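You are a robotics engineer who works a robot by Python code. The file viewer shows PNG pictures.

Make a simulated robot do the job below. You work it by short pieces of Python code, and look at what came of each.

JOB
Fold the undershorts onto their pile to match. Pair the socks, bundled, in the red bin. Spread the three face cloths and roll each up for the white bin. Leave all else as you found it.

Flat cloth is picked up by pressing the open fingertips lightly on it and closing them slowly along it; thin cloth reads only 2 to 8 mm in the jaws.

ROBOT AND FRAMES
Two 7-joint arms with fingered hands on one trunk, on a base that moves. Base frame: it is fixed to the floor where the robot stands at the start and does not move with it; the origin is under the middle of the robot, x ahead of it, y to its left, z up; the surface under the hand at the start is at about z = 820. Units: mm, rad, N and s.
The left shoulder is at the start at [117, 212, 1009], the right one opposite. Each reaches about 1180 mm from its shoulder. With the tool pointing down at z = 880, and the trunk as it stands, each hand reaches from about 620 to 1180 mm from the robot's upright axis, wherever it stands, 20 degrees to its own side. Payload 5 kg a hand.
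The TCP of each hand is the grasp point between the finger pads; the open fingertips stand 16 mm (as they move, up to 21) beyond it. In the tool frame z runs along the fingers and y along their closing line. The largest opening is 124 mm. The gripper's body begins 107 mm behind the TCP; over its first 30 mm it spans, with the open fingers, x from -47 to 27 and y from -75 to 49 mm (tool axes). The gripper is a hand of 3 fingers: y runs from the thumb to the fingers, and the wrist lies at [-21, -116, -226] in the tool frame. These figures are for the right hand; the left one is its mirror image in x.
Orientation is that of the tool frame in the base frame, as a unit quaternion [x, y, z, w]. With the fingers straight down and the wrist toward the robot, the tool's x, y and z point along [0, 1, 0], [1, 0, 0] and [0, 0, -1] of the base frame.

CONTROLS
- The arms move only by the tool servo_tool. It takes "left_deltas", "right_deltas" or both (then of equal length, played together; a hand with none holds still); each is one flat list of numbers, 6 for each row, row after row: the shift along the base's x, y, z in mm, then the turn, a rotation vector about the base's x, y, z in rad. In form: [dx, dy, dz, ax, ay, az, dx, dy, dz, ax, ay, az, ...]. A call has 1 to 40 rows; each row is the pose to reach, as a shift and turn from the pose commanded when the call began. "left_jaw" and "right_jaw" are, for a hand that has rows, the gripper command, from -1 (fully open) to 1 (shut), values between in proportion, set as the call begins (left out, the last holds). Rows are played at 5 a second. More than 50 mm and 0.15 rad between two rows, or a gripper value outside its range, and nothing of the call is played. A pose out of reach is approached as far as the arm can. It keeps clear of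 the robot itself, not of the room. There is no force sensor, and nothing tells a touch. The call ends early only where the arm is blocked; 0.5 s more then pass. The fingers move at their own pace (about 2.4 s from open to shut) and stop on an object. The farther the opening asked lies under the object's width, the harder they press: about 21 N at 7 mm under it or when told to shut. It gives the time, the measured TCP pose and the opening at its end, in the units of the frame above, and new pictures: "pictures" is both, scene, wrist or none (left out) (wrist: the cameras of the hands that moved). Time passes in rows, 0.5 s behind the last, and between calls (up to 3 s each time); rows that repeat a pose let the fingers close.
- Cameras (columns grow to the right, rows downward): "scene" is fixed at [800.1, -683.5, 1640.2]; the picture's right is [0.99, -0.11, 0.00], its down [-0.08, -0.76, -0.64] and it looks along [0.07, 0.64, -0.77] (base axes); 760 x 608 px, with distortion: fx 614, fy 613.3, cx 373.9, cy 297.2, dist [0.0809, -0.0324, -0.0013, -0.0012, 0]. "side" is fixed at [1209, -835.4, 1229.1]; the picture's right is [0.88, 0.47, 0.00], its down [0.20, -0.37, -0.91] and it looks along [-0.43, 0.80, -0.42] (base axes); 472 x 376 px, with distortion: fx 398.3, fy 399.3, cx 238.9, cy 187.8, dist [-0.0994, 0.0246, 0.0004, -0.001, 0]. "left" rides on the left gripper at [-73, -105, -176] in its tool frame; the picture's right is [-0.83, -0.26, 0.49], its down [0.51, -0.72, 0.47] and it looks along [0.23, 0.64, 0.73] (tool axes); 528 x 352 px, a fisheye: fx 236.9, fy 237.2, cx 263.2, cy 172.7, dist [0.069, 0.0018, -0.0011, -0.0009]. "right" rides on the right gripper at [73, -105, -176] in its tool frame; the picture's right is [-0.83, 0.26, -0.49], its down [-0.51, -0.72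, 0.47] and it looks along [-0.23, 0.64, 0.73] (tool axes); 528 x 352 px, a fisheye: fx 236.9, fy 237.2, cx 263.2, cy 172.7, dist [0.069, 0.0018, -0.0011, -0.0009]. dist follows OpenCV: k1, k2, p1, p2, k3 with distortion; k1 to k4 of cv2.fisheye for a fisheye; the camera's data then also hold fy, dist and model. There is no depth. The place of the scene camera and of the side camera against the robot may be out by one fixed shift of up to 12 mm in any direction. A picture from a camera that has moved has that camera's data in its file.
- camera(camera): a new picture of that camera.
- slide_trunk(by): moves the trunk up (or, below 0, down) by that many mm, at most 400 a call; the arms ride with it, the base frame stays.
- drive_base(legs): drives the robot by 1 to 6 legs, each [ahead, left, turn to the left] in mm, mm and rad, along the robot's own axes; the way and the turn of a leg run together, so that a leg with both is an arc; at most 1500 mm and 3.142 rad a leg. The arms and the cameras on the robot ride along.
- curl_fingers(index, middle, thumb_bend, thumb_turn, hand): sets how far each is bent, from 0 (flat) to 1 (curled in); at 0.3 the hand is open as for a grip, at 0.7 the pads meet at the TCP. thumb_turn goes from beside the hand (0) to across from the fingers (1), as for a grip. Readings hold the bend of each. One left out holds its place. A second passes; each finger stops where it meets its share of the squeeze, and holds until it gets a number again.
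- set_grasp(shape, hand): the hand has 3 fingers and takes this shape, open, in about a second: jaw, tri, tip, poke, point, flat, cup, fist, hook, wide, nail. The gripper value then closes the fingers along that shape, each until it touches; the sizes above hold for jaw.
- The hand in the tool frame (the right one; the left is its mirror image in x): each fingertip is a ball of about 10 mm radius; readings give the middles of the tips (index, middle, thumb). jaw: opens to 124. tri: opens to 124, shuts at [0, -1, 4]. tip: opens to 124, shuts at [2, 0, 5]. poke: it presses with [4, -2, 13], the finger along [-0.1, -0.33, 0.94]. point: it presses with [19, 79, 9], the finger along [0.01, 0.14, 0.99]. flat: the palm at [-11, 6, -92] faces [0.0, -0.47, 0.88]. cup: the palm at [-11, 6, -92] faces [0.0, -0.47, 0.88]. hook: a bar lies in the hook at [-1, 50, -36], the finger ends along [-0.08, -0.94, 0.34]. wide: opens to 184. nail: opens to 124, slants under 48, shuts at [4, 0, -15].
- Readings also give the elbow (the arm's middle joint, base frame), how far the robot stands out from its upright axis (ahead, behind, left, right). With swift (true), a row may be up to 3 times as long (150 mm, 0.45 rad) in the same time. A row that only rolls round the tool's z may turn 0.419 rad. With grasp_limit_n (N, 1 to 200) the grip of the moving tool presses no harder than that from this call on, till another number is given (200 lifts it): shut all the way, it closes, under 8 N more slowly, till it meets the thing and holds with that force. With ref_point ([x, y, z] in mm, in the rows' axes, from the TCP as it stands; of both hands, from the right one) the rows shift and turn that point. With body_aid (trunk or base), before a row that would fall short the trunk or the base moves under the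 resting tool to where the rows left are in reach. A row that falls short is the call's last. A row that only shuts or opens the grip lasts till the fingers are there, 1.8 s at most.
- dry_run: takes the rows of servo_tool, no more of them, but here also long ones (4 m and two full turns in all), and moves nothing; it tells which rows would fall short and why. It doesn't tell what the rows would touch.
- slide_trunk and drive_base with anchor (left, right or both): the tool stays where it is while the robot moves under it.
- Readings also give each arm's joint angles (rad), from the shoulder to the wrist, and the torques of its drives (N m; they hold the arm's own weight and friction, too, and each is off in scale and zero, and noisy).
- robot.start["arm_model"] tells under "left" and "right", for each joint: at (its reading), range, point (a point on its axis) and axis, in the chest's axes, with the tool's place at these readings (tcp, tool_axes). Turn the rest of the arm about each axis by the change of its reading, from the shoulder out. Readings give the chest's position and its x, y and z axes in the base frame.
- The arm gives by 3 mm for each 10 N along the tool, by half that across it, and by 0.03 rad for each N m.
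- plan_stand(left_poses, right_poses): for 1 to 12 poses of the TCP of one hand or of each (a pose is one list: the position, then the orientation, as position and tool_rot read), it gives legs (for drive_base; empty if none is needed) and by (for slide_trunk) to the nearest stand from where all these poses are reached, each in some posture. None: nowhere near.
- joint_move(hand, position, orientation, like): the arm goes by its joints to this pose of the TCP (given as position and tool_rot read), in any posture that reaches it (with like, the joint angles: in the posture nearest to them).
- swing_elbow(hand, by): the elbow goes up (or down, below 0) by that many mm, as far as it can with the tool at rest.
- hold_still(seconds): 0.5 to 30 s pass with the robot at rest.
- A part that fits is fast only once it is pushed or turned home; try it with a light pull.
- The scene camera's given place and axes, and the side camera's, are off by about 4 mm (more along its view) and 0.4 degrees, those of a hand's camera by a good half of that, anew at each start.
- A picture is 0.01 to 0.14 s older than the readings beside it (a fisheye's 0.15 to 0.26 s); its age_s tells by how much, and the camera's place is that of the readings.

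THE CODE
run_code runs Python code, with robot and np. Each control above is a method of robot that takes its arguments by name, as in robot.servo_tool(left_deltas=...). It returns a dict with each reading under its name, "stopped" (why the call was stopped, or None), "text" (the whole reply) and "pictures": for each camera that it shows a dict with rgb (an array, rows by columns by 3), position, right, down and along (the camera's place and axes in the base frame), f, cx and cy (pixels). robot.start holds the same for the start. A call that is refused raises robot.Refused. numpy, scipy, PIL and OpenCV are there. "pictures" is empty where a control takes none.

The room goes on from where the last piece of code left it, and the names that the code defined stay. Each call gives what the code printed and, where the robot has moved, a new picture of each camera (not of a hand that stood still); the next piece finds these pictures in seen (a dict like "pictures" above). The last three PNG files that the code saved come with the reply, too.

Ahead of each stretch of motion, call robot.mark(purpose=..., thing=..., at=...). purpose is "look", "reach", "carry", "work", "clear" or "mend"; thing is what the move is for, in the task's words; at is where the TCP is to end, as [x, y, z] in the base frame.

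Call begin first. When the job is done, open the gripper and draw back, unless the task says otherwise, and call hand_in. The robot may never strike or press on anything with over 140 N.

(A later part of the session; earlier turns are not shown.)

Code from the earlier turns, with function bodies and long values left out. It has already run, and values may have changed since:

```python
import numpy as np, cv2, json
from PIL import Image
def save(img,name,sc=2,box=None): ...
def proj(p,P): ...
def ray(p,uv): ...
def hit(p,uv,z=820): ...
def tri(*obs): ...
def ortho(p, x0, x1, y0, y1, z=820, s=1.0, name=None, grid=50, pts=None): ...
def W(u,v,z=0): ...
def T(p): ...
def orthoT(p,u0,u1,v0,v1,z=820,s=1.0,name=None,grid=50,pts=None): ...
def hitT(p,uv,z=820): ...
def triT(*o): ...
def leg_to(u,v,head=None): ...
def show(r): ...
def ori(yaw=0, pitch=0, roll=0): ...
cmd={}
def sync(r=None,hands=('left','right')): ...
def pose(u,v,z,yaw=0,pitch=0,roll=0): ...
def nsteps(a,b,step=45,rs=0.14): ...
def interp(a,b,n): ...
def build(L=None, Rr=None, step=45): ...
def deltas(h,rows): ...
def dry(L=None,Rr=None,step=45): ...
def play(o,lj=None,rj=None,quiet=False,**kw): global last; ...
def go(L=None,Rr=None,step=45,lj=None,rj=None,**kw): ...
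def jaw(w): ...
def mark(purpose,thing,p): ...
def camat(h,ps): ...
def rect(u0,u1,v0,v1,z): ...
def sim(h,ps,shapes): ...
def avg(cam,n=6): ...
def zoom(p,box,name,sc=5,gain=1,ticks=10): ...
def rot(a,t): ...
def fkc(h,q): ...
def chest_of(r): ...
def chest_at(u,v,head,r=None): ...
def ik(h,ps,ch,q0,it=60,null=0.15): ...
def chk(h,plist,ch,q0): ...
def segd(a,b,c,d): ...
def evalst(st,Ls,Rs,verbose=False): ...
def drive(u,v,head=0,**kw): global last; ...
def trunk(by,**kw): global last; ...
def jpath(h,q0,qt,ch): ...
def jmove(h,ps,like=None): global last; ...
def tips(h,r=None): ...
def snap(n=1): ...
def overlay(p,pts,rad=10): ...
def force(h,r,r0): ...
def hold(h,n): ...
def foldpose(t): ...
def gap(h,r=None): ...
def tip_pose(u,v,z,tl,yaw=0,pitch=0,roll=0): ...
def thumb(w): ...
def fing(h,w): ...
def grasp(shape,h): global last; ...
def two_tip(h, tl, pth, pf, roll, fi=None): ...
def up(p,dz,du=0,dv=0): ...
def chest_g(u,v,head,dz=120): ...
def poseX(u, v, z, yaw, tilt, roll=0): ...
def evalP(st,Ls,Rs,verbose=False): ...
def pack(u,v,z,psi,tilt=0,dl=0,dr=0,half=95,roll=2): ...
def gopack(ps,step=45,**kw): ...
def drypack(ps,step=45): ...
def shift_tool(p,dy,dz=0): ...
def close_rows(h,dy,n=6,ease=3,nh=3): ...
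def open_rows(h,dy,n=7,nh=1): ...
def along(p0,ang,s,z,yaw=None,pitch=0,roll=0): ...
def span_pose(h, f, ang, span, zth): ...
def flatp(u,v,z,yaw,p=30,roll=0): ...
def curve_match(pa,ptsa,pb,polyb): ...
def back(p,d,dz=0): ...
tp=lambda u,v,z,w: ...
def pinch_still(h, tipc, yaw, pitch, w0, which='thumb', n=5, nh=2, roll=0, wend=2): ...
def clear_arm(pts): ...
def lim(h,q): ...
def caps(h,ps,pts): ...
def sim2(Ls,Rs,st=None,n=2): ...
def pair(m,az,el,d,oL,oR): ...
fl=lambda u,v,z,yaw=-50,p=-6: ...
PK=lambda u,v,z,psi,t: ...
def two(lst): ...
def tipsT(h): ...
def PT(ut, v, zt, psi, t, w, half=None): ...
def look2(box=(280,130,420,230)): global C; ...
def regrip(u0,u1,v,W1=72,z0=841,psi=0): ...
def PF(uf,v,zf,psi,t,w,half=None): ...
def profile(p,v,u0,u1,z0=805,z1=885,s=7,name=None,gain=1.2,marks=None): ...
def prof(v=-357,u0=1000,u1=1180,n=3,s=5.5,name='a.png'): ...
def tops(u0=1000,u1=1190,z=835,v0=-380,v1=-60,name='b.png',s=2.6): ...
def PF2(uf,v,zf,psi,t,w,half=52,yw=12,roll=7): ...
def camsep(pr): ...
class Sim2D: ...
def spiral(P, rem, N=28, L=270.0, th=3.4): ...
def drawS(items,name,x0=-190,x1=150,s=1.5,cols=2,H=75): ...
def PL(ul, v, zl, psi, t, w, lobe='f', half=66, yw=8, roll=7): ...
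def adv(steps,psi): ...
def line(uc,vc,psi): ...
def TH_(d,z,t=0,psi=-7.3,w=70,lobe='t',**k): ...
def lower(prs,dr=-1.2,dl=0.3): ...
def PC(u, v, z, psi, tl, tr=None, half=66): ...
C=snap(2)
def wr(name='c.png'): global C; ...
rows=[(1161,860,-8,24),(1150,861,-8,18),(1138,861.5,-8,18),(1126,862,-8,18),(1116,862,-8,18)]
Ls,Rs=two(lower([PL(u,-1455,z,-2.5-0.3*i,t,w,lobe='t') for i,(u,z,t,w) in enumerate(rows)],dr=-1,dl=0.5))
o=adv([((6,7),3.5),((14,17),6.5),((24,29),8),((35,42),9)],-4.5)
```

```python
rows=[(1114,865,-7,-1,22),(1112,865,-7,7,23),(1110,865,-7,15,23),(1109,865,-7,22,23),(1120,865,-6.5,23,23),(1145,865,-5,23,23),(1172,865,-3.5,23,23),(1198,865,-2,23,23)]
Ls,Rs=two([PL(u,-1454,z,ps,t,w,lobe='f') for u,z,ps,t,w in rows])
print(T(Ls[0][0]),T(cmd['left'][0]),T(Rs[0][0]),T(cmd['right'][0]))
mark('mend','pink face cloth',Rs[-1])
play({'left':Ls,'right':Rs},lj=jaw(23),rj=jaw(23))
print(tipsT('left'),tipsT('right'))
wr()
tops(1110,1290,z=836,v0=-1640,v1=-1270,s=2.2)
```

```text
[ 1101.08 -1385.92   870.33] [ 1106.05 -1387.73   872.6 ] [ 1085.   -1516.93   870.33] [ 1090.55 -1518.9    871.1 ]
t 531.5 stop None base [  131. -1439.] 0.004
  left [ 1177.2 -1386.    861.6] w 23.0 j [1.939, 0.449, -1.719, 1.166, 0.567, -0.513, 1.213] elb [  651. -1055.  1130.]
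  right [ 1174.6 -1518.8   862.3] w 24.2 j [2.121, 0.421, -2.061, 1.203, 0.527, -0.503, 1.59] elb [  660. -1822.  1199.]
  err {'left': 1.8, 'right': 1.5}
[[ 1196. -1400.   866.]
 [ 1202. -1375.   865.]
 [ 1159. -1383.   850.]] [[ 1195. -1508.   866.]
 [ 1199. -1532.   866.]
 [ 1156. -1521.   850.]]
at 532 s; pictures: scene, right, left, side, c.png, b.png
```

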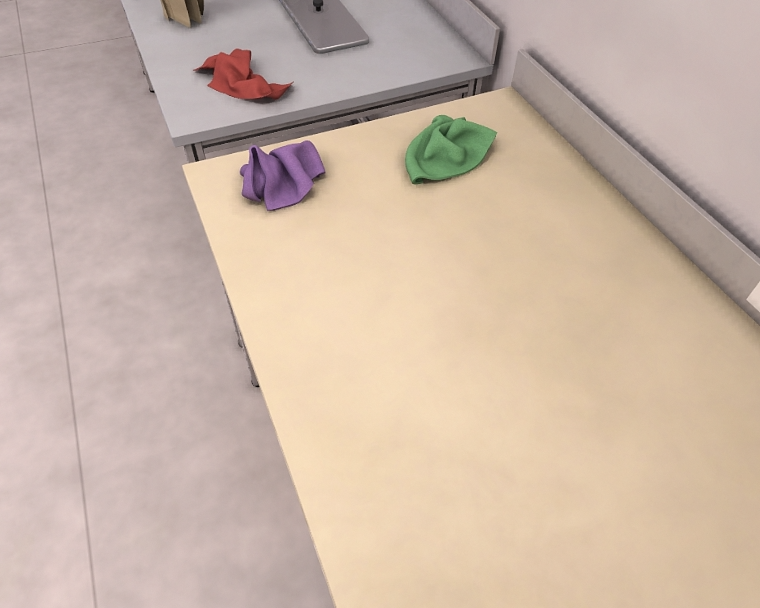

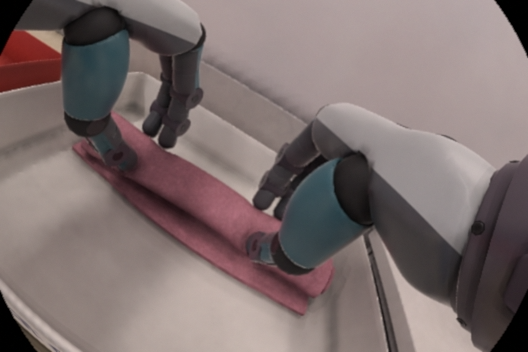

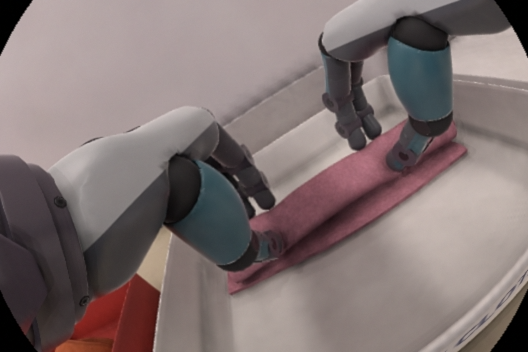

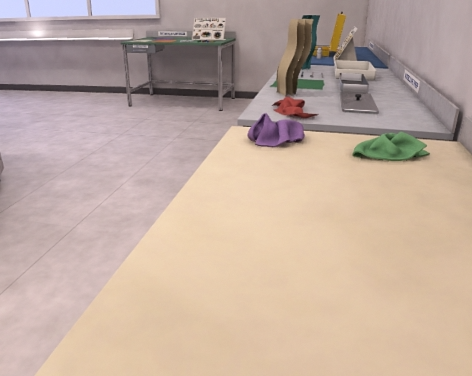

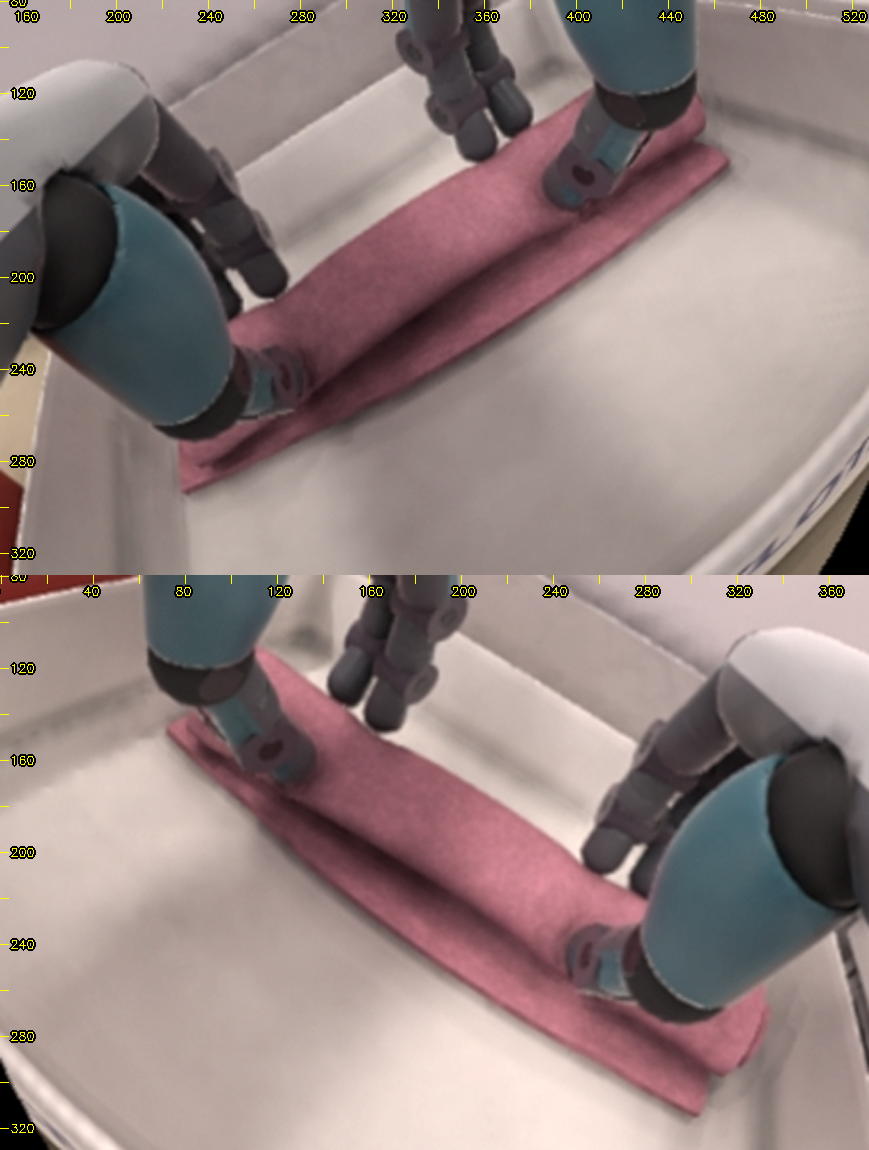

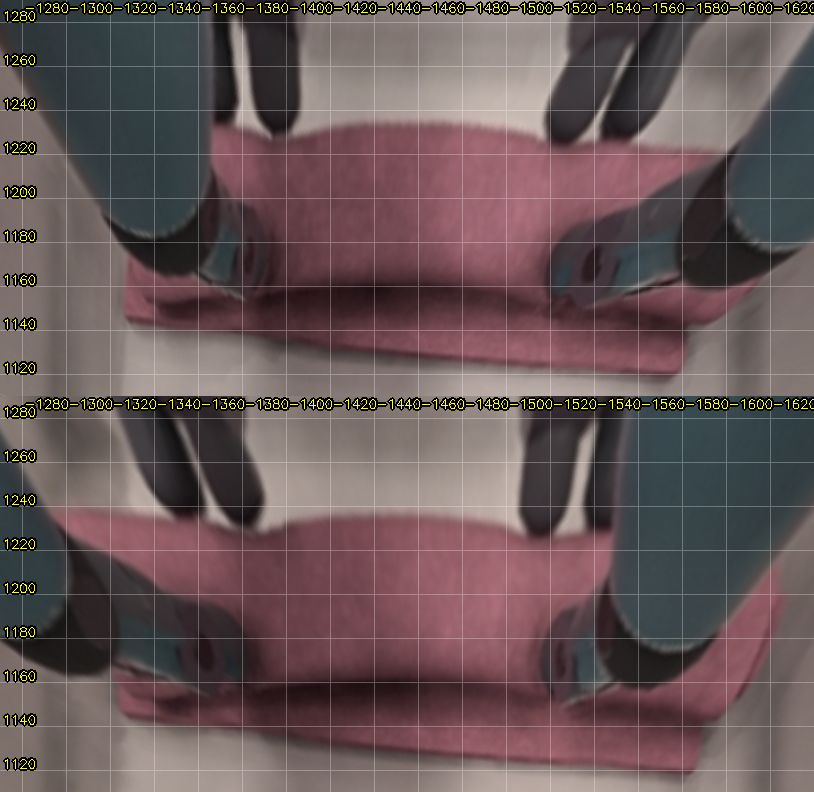

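```python
rows=[(1214,866,-1,28,20),(1230,867,0,33,16),(1244,868,0,38,14),(1255,868.5,0,41,14),(1261,868.5,0,41,14),(1261,868.5,0,41,14),(1255,873,0,39,14),(1246,884,0,35,14),(1236,905,0,28,14),(1222,935,0,20,14),(1208,962,0,12,14)]
Ls,Rs=two([PL(u,-1454,z,ps,t,w,lobe='f') for u,z,ps,t,w in rows])
mark('mend','pink face cloth',Rs[5])
play({'left':Ls[:6],'right':Rs[:6]},lj=jaw(14),rj=jaw(14),quiet=True)
print(tipsT('left'),tipsT('right'))
mark('clear','pink face cloth',Rs[-1])
play({'left':Ls[6:],'right':Rs[6:]})
wr()
tops(1140,1310,z=836,v0=-1640,v1=-1270,s=2.2)
```

```text
[[ 1258. -1399.   867.]
 [ 1262. -1374.   867.]
 [ 1237. -1385.   850.]] [[ 1258. -1509.   866.]
 [ 1262. -1531.   866.]
 [ 1236. -1521.   847.]]
t 535.9 stop None base [  131. -1439.] 0.004
  left [ 1188.9 -1386.6   964.5] w 16.4 j [2.101, 0.389, -1.716, 1.056, 1.141, -0.691, 0.799] elb [  665. -1082.  1204.]
  right [ 1190.5 -1519.5   963.9] w 13.2 j [2.325, 0.332, -2.204, 1.054, 1.473, -0.461, 0.876] elb [  665. -1784.  1292.]
  err {'left': 2.3, 'right': 0.9}
at 536 s; pictures: scene, right, left, side, c.png, b.png
```

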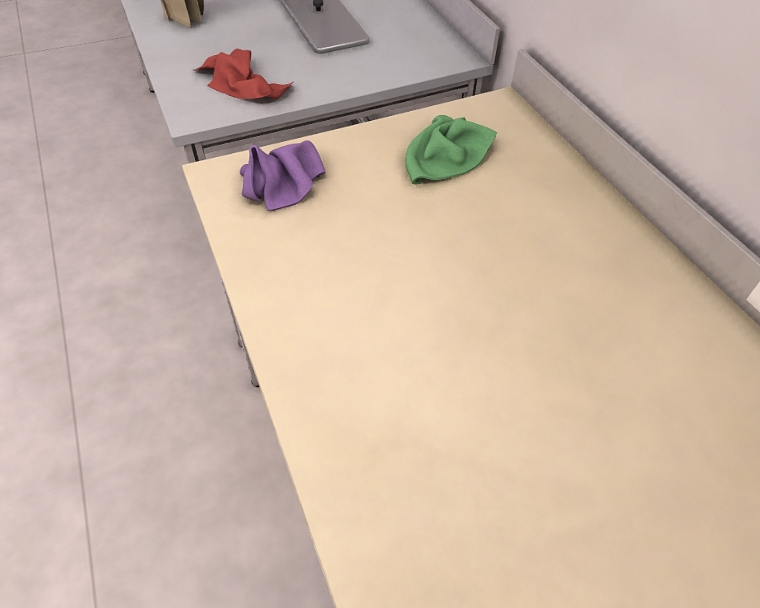

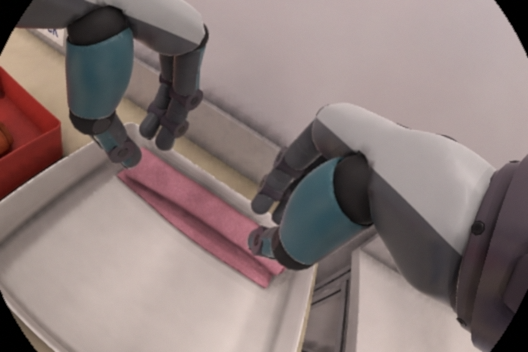

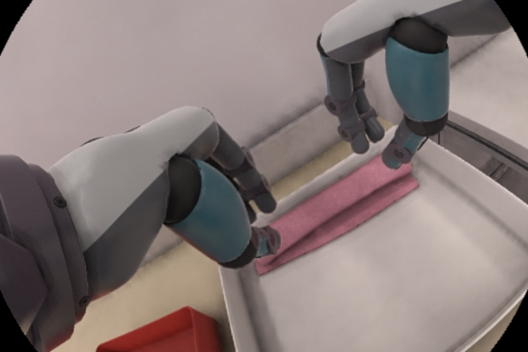

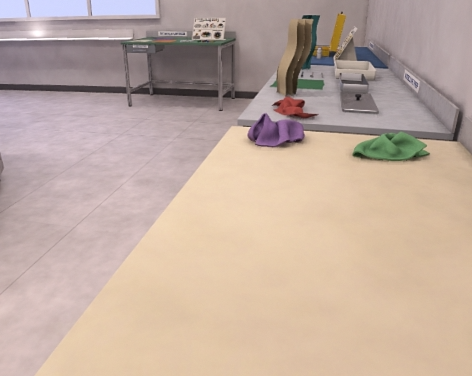

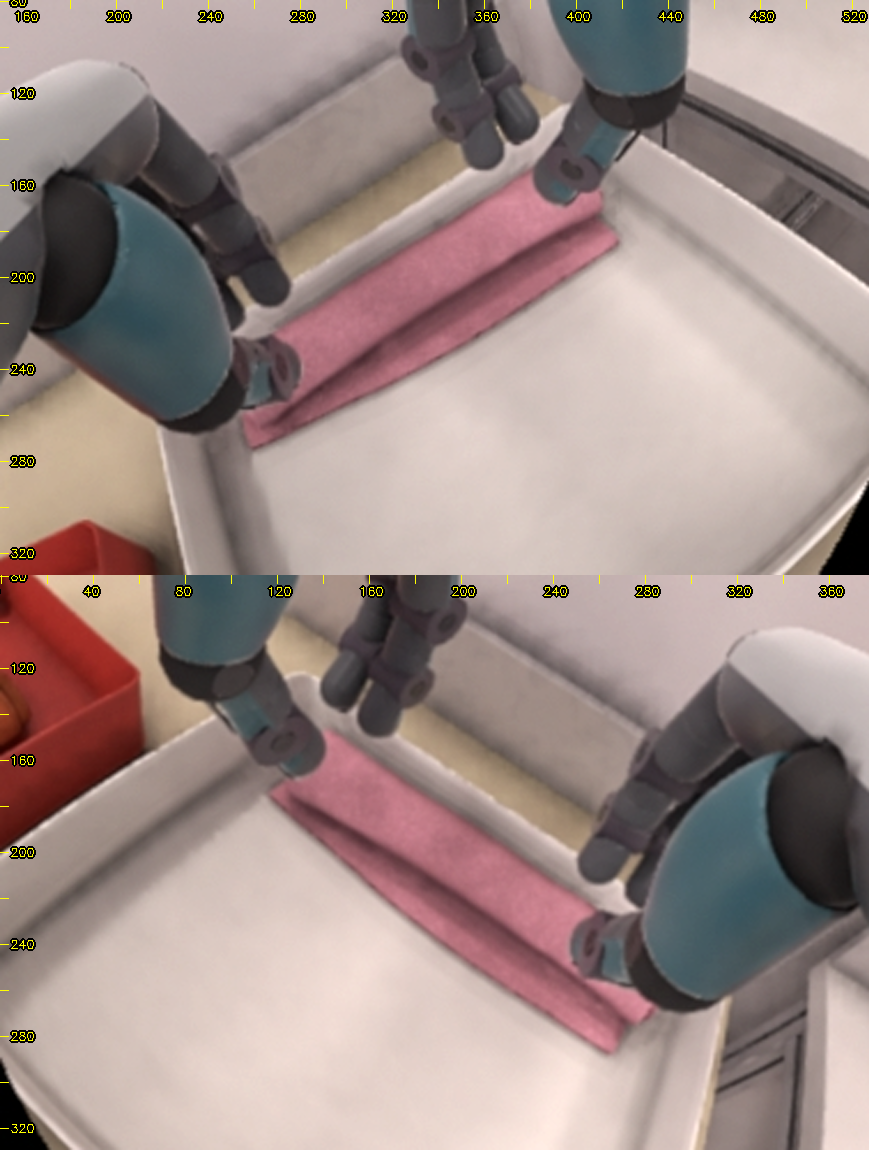

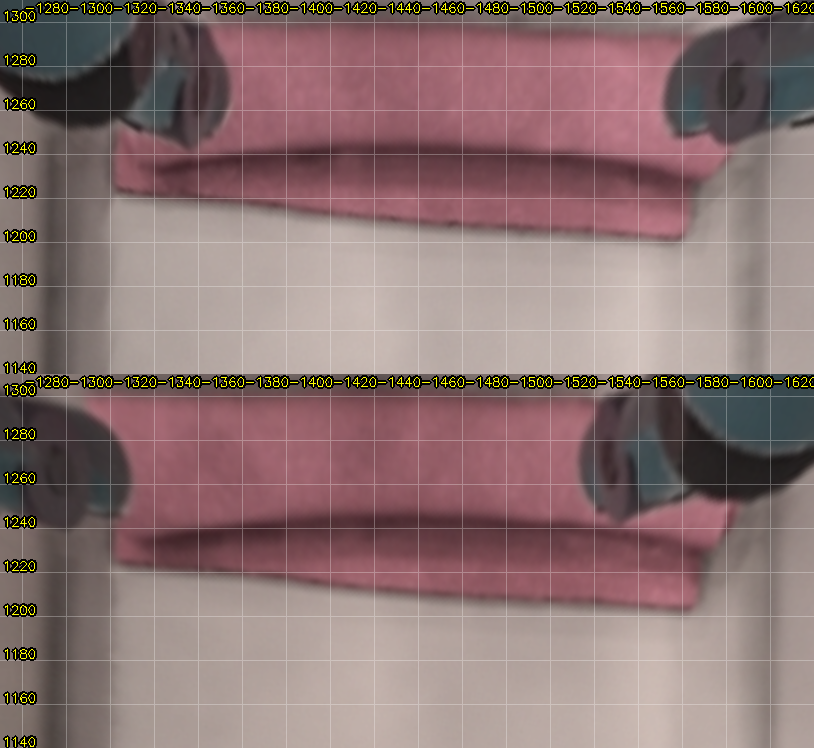

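```python
SC=avg('scene',8); SD=avg('side',8)
zoom(SC,(395,100,510,195),'a.png',9,1.5)
zoom(SD,(345,120,440,170),'b.png',11,1.5)
zoom(SC,(230,130,335,220),'c.png',9,1.7);
```

```text
at 536 s; pictures: a.png, b.png, c.png
```

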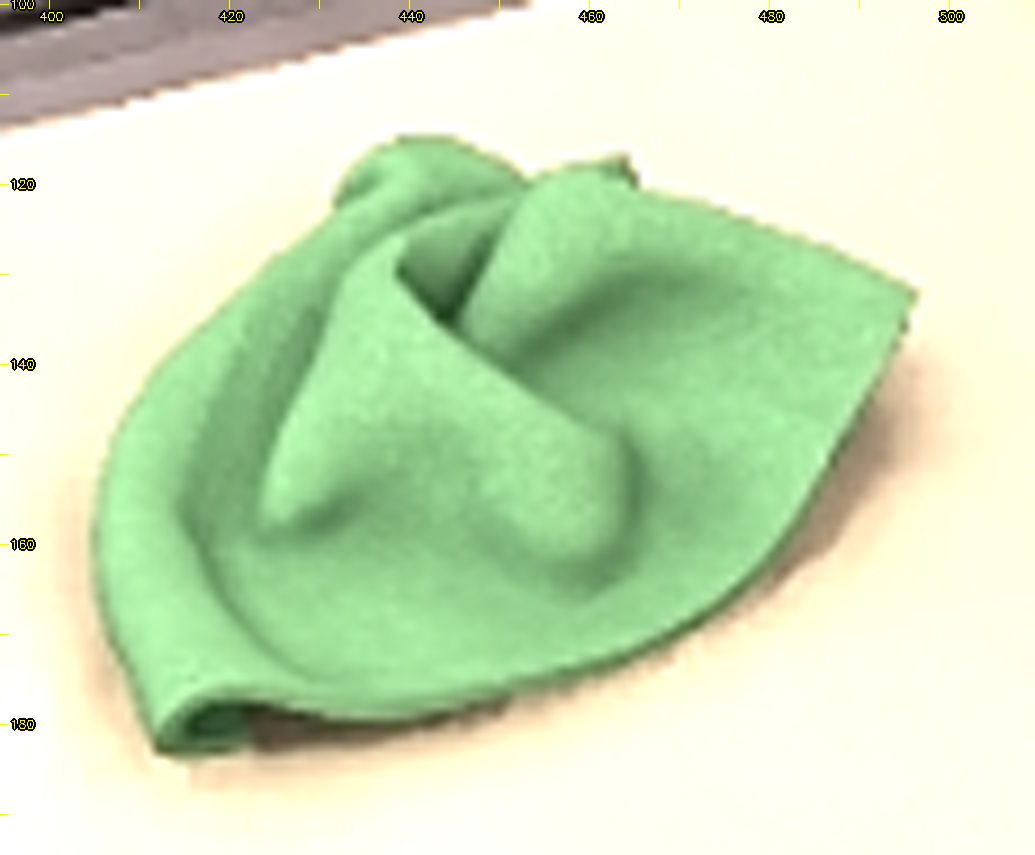

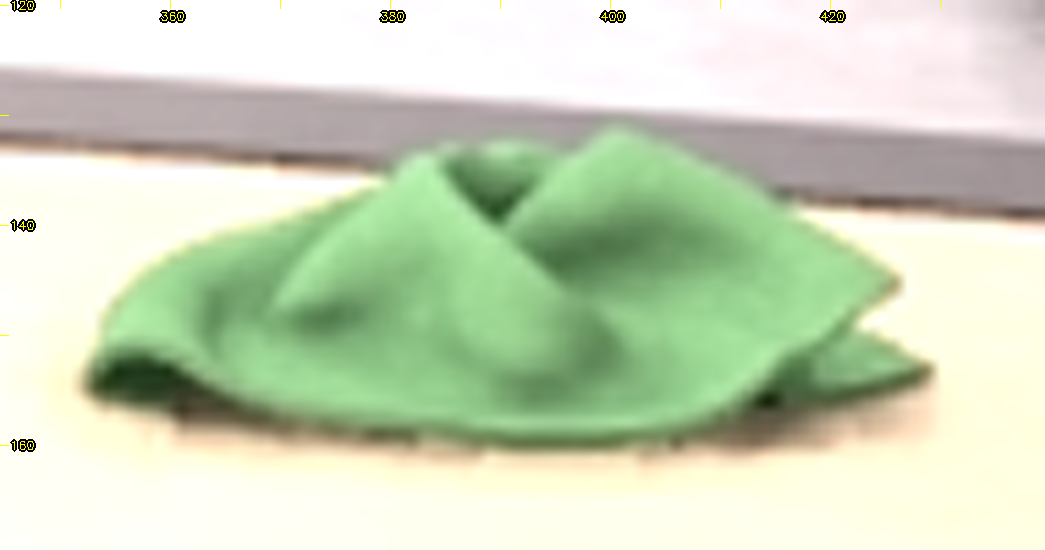

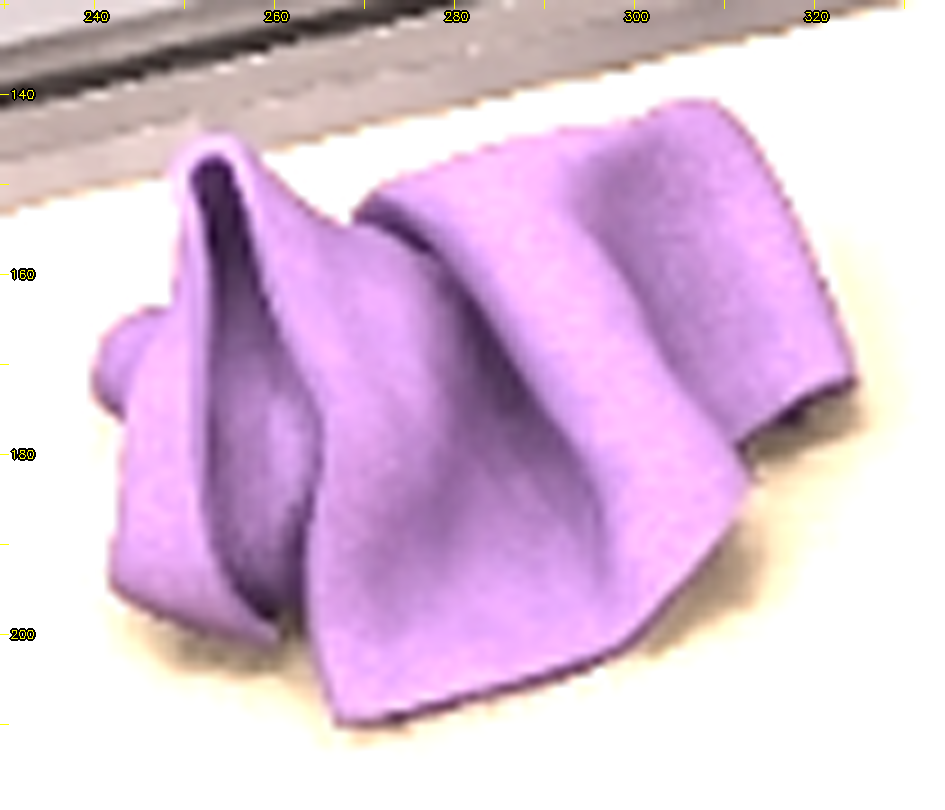

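```python
print(triT([(SC,(496,132)),(SD,(426.3,145.2))]) if False else '')
```

```text
at 536 s; pictures: none, as the robot has not moved
```

```python
print('A',triT((SC,(496,132)),(SD,(426.3,145.2))))
print('curl',triT((SC,(412,182.5)),(SD,(352,154.5))))
print('curl top',triT((SC,(420,177)),(SD,(357.5,151.8))))
poly=[(426.3,145.2),(421.5,149.5),(416,153),(412,156.5),(406,159),(396,159.7),(385,159.2),(374,158.2),(367,156.5),(362,153.5),(357.5,151.8),(353,152.5)]
E=curve_match(SC,[(496,132),(492,141),(487,150),(480,161),(472,168),(462,173),(450,177),(438,179.5),(428,178.5),(420,177)],SD,poly)
E=np.array(E); print(np.linalg.norm(np.diff(E,axis=0),axis=1).cumsum().round())
print('other corner in side view',hitT(SD,(429,153.3),824))
orthoT(SC,640,1340,-120,300,z=835,s=1.5,name='a.png',grid=50);
SDz=zoom(SD,(238,105,312,155),'b.png',12,1.8)
```

```text
A (array([1245.8,   47.6,  854.6]), [0.7, 0.7])
curl (array([1027.8,   -0. ,  824.7]), [0.9, 0.9])
curl top (array([1042.9,   -3.7,  836. ]), [1.6, 1.6])
(496, 132) [1246.   48.  855.] 1.4
(492, 141) [1232.   35.  845.] 0.2
(487, 150) [1213.   22.  836.] 0.0
(480, 161) [1192.    9.  823.] 0.2
(472, 168) [1166.   -2.  821.] 0.2
(462, 173) [1139.   -9.  821.] 0.4
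(450, 177) [1110.  -11.  822.] 0.4
(438, 179.5) [1084.   -9.  822.] 0.0
(428, 178.5) [1064.   -1.  825.] 0.2
(420, 177) [1048.    4.  831.] 0.2
[ 22.  46.  74. 102. 130. 159. 186. 207. 225.]
other corner in side view [1262.4   64.2  824. ]
at 536 s; pictures: a.png, b.png
```

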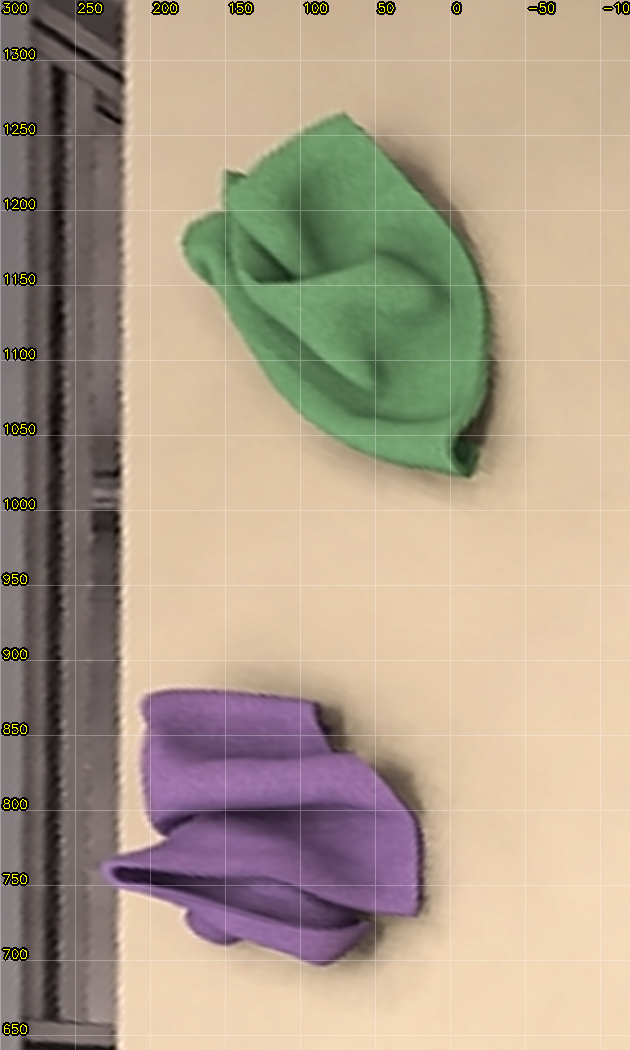

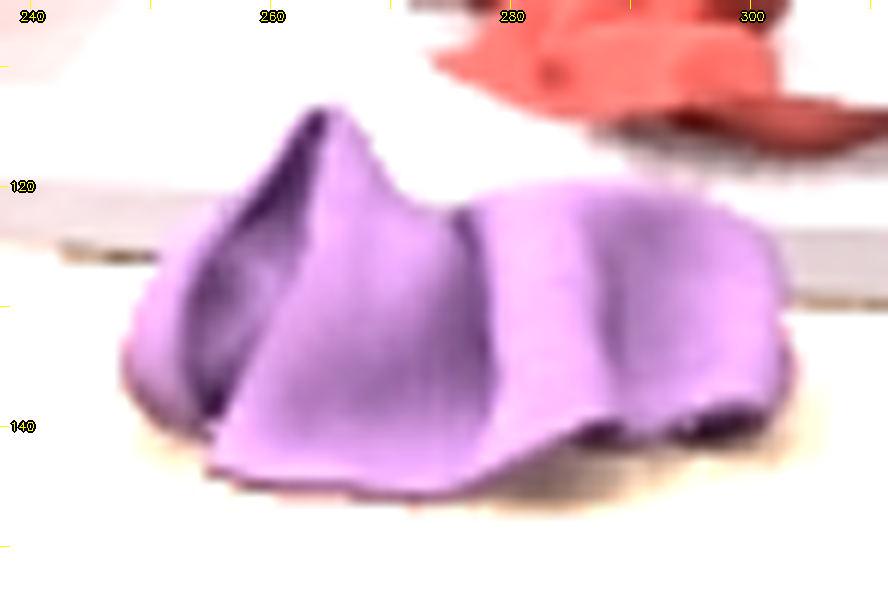

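```python
def hitv(p,uv,v):
    a=T(np.array(p['position'])); b=T(hit(p,uv,600)); t=(v-a[1])/(b[1]-a[1]); return (a+t*(b-a)).round(0)
for v in (-330,-370,-100,-60): print(v,hitv(SD,(107,240),v),hitv(SD,(52,275),v),hitv(SD,(76,278),v))
```

```text
-330 [ 389. -330.  651.] [ 180. -330.  498.] [ 263. -330.  501.]
-370 [ 415. -370.  679.] [ 216. -370.  534.] [ 295. -370.  537.]
-100 [ 239. -100.  487.] [ -30. -100.  291.] [  77. -100.  296.]
-60 [213. -60. 459.] [-66. -60. 255.] [ 44. -60. 260.]
at 536 s; pictures: none, as the robot has not moved
```

```python
Lg_=[pose(1215,30,930,-55,-8),pose(1225,45,850,-55,-10),pose(1150,-40,1110,-85,0),pose(1150,-365,845,-90,-15)]
Rg_=[pose(1075,-10,930,75,2),pose(1075,8,837,75,2),pose(965,-40,1110,88,0),pose(965,-365,845,90,15)]
sim2(Lg_,Rg_,st=(200,-200,0,190),n=4)
```

```text
L e0 lim0.44 elb[ 742.  132. 1163.] clr266 | R e0 lim0.55 elb[ 752. -450. 1132.] clr240 | self 35 dist 146
L e13 lim0.26 elb[ 746.   93. 1129.] clr209 | R e0 lim0.48 elb[ 737. -416. 1058.] clr158 | self 44 dist 155
L e0 lim0.39 elb[ 739.  147. 1220.] clr328 | R e0 lim0.67 elb[ 750. -504. 1189.] clr297 | self 29 dist 185
L e121 lim0.00 elb[ 706. -204. 1168.] clr235 | R e0 lim0.77 elb[ 586. -723. 1005.] clr114 | self 69 dist 185
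at 536 s; pictures: none, as the robot has not moved
```

```python
Lg_=[pose(1215,30,930,-55,-8),pose(1225,45,850,-55,-10),pose(1170,30,1110,-70,0),pose(1130,-150,960,-70,-5),pose(1120,-305,845,-70,-10)]
Rg_=[pose(1075,-10,930,75,2),pose(1075,8,837,75,2),pose(985,20,1110,85,0),pose(945,-165,960,85,10),pose(935,-320,845,85,20)]
for st in [(210,-190,0,190),(210,-240,0,190),(210,-200,-10,190)]:
    print(st); sim2(Lg_,Rg_,st=st,n=4)
```

```text
(210, -190, 0, 190)
L e0 lim0.56 elb[ 745.  164. 1156.] clr263 | R e0 lim0.59 elb[ 761. -458. 1131.] clr239 | self 35 dist 146
L e0 lim0.21 elb[ 759.   91. 1135.] clr211 | R e0 lim0.52 elb[ 745. -425. 1054.] clr156 | self 44 dist 155
L e0 lim0.49 elb[ 731.  209. 1208.] clr316 | R e0 lim0.57 elb[ 767. -450. 1197.] clr305 | self 33 dist 185
L e0 lim0.72 elb[ 740.  170. 1130.] clr238 | R e0 lim0.84 elb[ 675. -649. 1059.] clr167 | self 74 dist 186
L e0 lim0.50 elb[ 756.   33. 1091.] clr189 | R e0 lim0.89 elb[ 557. -726.  971.] clr87 | self 84 dist 186
(210, -240, 0, 190)
L e0 lim0.50 elb[ 742.  124. 1158.] clr264 | R e0 lim0.50 elb[ 765. -462. 1137.] clr244 | self 35 dist 146
L e6 lim0.05 elb[ 762.   34. 1153.] clr215 | R e0 lim0.42 elb[ 748. -428. 1063.] clr161 | self 44 dist 155
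L e912 lim0.00 elb[ 617.   69. 1539.] clr440 | R e0 lim0.48 elb[ 769. -455. 1206.] clr314 | self 61 dist 185
L e1001 lim0.00 elb[ 623.  -38. 1546.] clr440 | R e0 lim0.86 elb[ 695. -665. 1060.] clr168 | self 74 dist 186
L e1107 lim0.00 elb[ 605. -188. 1525.] clr440 | R e0 lim0.87 elb[ 576. -755.  966.] clr77 | self 84 dist 186
(210, -200, -10, 190)
L e0 lim0.78 elb[ 752.  207. 1155.] clr262 | R e0 lim0.30 elb[ 726. -422. 1134.] clr242 | self 35 dist 146
L e0 lim0.66 elb[ 760.  172. 1104.] clr198 | R e0 lim0.23 elb[ 713. -388. 1077.] clr168 | self 44 dist 155
L e0 lim0.51 elb[ 740.  236. 1196.] clr304 | R e0 lim0.32 elb[ 731. -433. 1221.] clr329 | self 39 dist 185
L e0 lim0.74 elb[ 755.  193. 1127.] clr235 | R e0 lim0.77 elb[ 658. -636. 1064.] clr172 | self 74 dist 186
L e0 lim0.79 elb[ 783.   67. 1080.] clr184 | R e0 lim0.85 elb[ 550. -711.  962.] clr81 | self 84 dist 186
at 536 s; pictures: none, as the robot has not moved
```

```python
mark('reach','green face cloth',W(1268,-110,964))
drive(205,-170,0)
sync()
Lh=[pose(1235,-40,975,-30,5),pose(1222,30,935,-55,-8)]
Rh=[pose(1140,-170,975,40,8),pose(1070,-25,935,75,2)]
sim2(Lh,Rh,n=4)
```

```text
t 547.3 stop None base [ 202. -182.] 0.006
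  left [1255.5 -119.8  965.4] w 16.4 j [2.101, 0.387, -1.714, 1.052, 1.141, -0.693, 0.798] elb [ 727.  183. 1201.]
  right [1257.6 -251.3  963.8] w 13.2 j [2.323, 0.332, -2.203, 1.054, 1.473, -0.463, 0.874] elb [ 737. -518. 1291.]
L e0 lim0.84 elb[ 718.  205. 1140.] clr248 | R e0 lim0.88 elb[ 718. -579. 1135.] clr243 | self 88 dist 161
L e0 lim0.29 elb[ 749.  106. 1170.] clr272 | R e0 lim0.61 elb[ 744. -457. 1098.] clr206 | self 51 dist 162
at 547 s; pictures: scene, right, left, side
```

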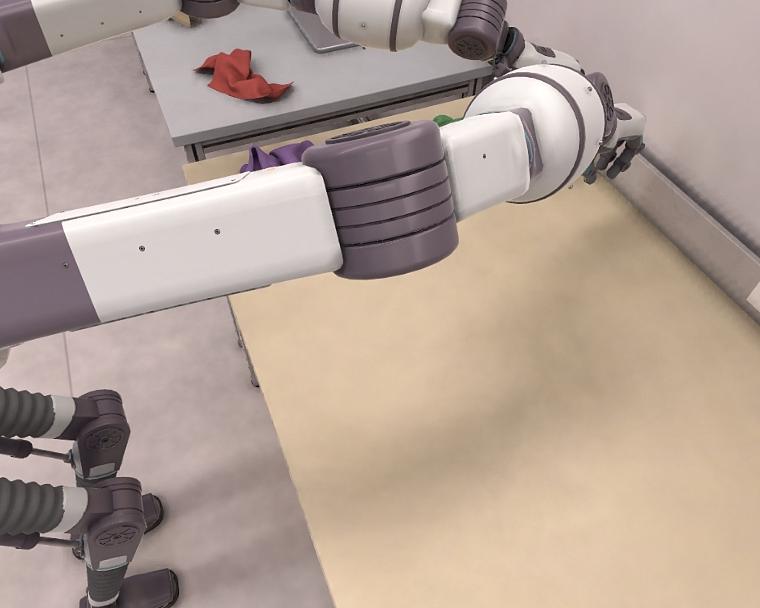

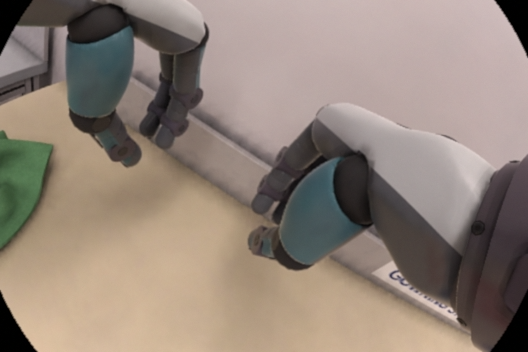

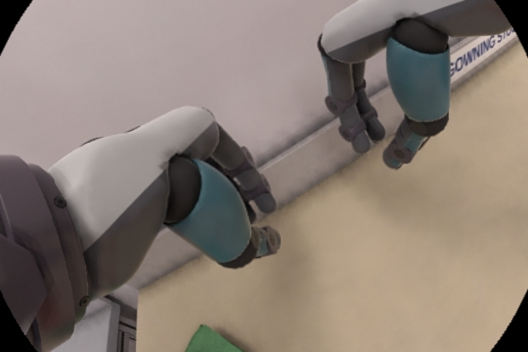

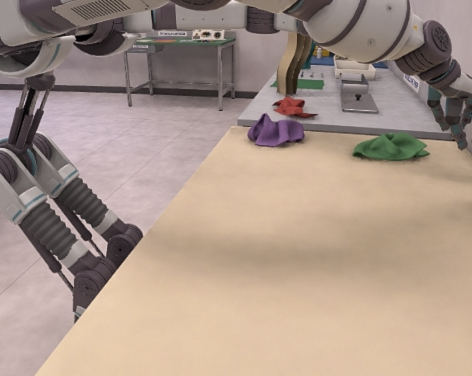

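```python
mark('reach','green face cloth',pose(1225,45,850))
go(Lh,Rh,step=40,lj=jaw(56),rj=jaw(46),grasp_limit_n=14)
G=snap(3)
Image.fromarray(np.vstack([zoom(G['left'],(100,60,500,352),None,2.2,1.4,ticks=20),zoom(G['right'],(30,60,430,352),None,2.2,1.4,ticks=20)])).save('c.png')
ims=[np.asarray(orthoT(G[c],990,1300,-70,200,z=z,s=1.8,grid=20)) for c,z in (('left',845),('right',826))]
Image.fromarray(np.hstack(ims)).save('a.png')
```

```text
t 549.9 stop None base [ 202. -181.] 0.006
  left [1223.7   30.9  934.5] w 55.0 j [2.04, 0.201, -1.436, 0.253, 1.864, -1.257, -0.993] elb [ 750.   97. 1185.]
  right [1070.1  -24.5  934.2] w 44.7 j [2.105, 0.239, -1.716, 1.119, 2.0, -0.845, -0.576] elb [ 751. -465. 1208.]
  err {'left': 2.0, 'right': 0.9}
at 550 s; pictures: scene, right, left, side, c.png, a.png
```

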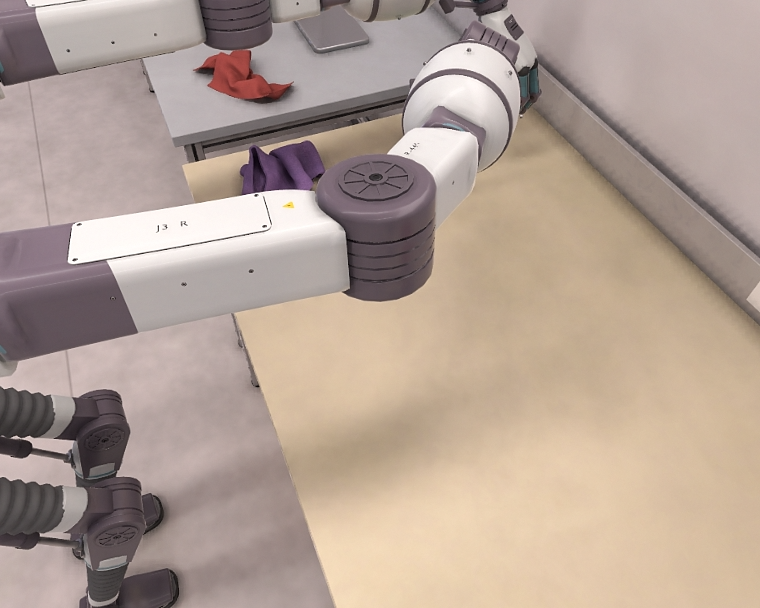

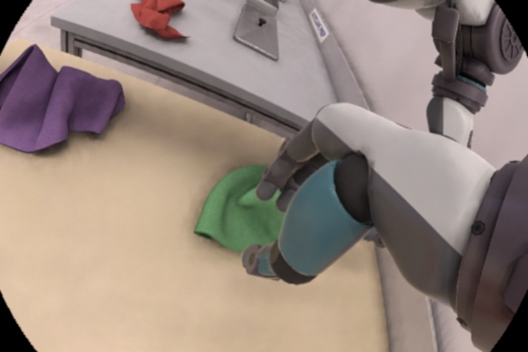

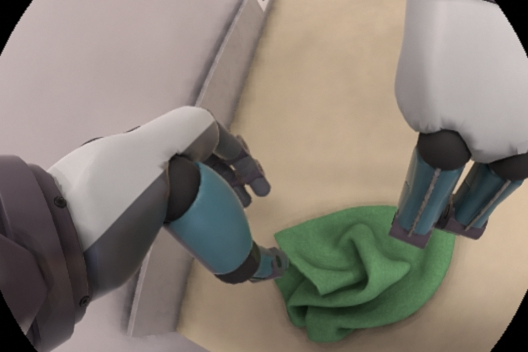

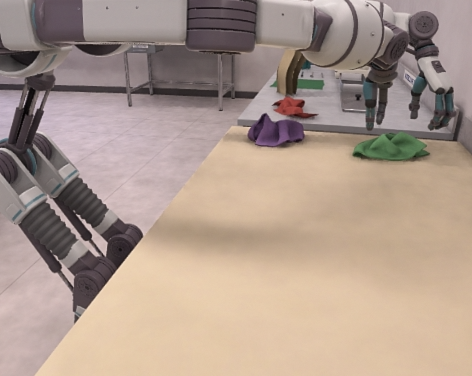

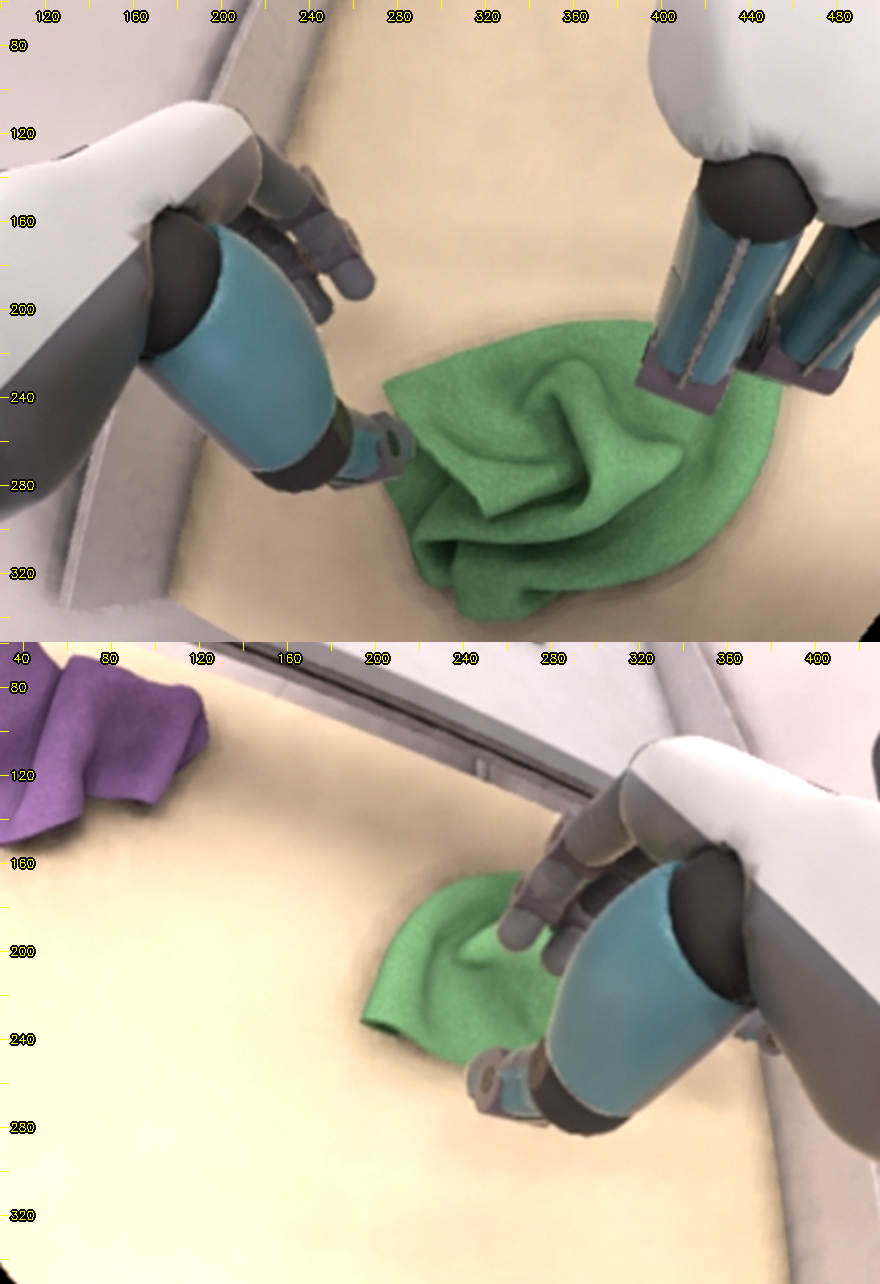

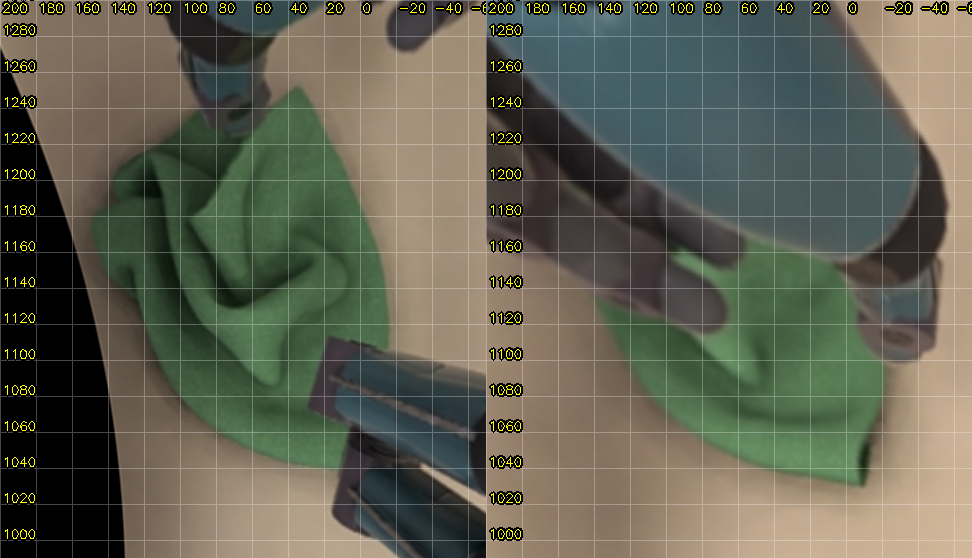

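```python
print(triT((G['left'],(274,234)),(SD,(426.3,145.2))),triT((G['left'],(274,234)),(SC,(496,132))))
print(triT((G['right'],(192.5,231.5)),(SC,(412,182.5))))
def Lf(f,yaw,p,w): return tip_pose(*f,fing('left',w),yaw,p)
for yw in (-25,-35,-45):
    a=Lf((1262,36,842),yw,-9,46); b=tip_pose(1078,-13,832,thumb(34),78,2)
    print(yw,T(a[0]).round(0),T(a[0]+a[1].apply(thumb(46))).round(0)); sim2([up(a,40),a],[up(b,40),b],n=2)
r=dry([Lf((1262,36,842),-35,-9,46)],[b])
```

```text
(array([1243.3,   35.2,  858.6]), [1.5, 1.5]) (array([1239.9,   36.1,  865.2]), [1.8, 1.8])
(array([1025.2,  -11.4,  834.9]), [2.3, 2.3])
-25 [1231.   46.  852.] [1200.   61.  854.]
L e0 lim0.59 elb[ 731.  170. 1146.] clr239 | R e0 lim0.51 elb[ 750. -407. 1104.] clr201 | self 21 dist 151
L e0 lim0.55 elb[ 730.  159. 1116.] clr205 | R e0 lim0.49 elb[ 740. -396. 1067.] clr163 | self 21 dist 151
-35 [1233.   51.  852.] [1205.   71.  854.]
L e0 lim0.44 elb[ 739.  144. 1148.] clr240 | R e0 lim0.51 elb[ 750. -407. 1104.] clr201 | self 27 dist 155
L e0 lim0.38 elb[ 739.  129. 1124.] clr209 | R e0 lim0.49 elb[ 740. -396. 1067.] clr163 | self 27 dist 155
-45 [1236.   56.  852.] [1212.   81.  854.]
L e4 lim0.11 elb[ 752.   79. 1168.] clr250 | R e0 lim0.51 elb[ 750. -407. 1104.] clr201 | self 38 dist 159
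L e10 lim0.01 elb[ 753.   58. 1157.] clr215 | R e0 lim0.49 elb[ 740. -396. 1067.] clr163 | self 38 dist 159
every row is in reach
left fingertips at the last pose, as now bent (base frame): [[1199.0, 381.0, 842.0], [1207.0, 405.0, 841.0], [1131.0, 414.0, 855.0]]
right fingertips at the last pose, as now bent (base frame): [[1024.0, 354.0, 832.0], [1049.0, 357.0, 832.0], [1039.0, 289.0, 832.0]]
at 550 s; pictures: scene, side
```

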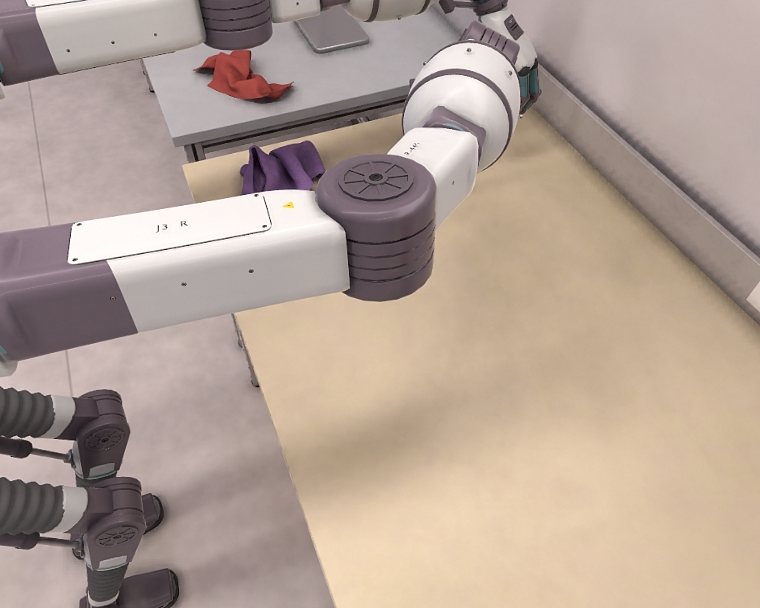

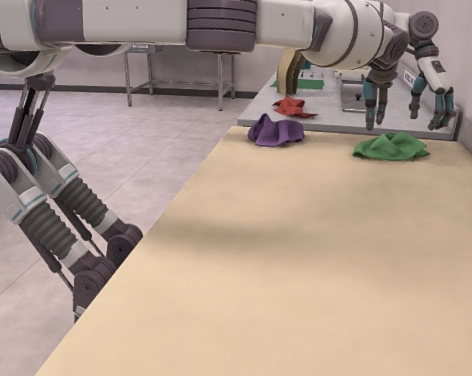

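```python
a=Lf((1256,25,845),-35,-9,46); b=tip_pose(1078,-13,832,thumb(34),78,2)
mark('reach','green face cloth',a)
go([up(a,45,3,-3),up(a,12,2,-2),a],[up(b,40),up(b,10),b],step=[35,20,12],lj=jaw(46),rj=jaw(34),quiet=True)
print(tipsT('left'),tipsT('right'))
def wr2(name='c.png',g=1.4):
    global C
    C=snap(2)
    Image.fromarray(np.vstack([zoom(C['left'],(170,110,450,330),None,2.6,g,ticks=20),zoom(C['right'],(80,110,360,330),None,2.6,g,ticks=20)])).save(name)
wr2(); zoom(C['side'],(340,100,450,175),'b.png',9,1.4);
```

```text
[[1250.   15.  846.]
 [1264.   34.  846.]
 [1202.   60.  858.]] [[1082.   44.  834.]
 [1106.   37.  833.]
 [1079.  -13.  834.]]
at 552 s; pictures: scene, right, left, side, c.png, b.png
```

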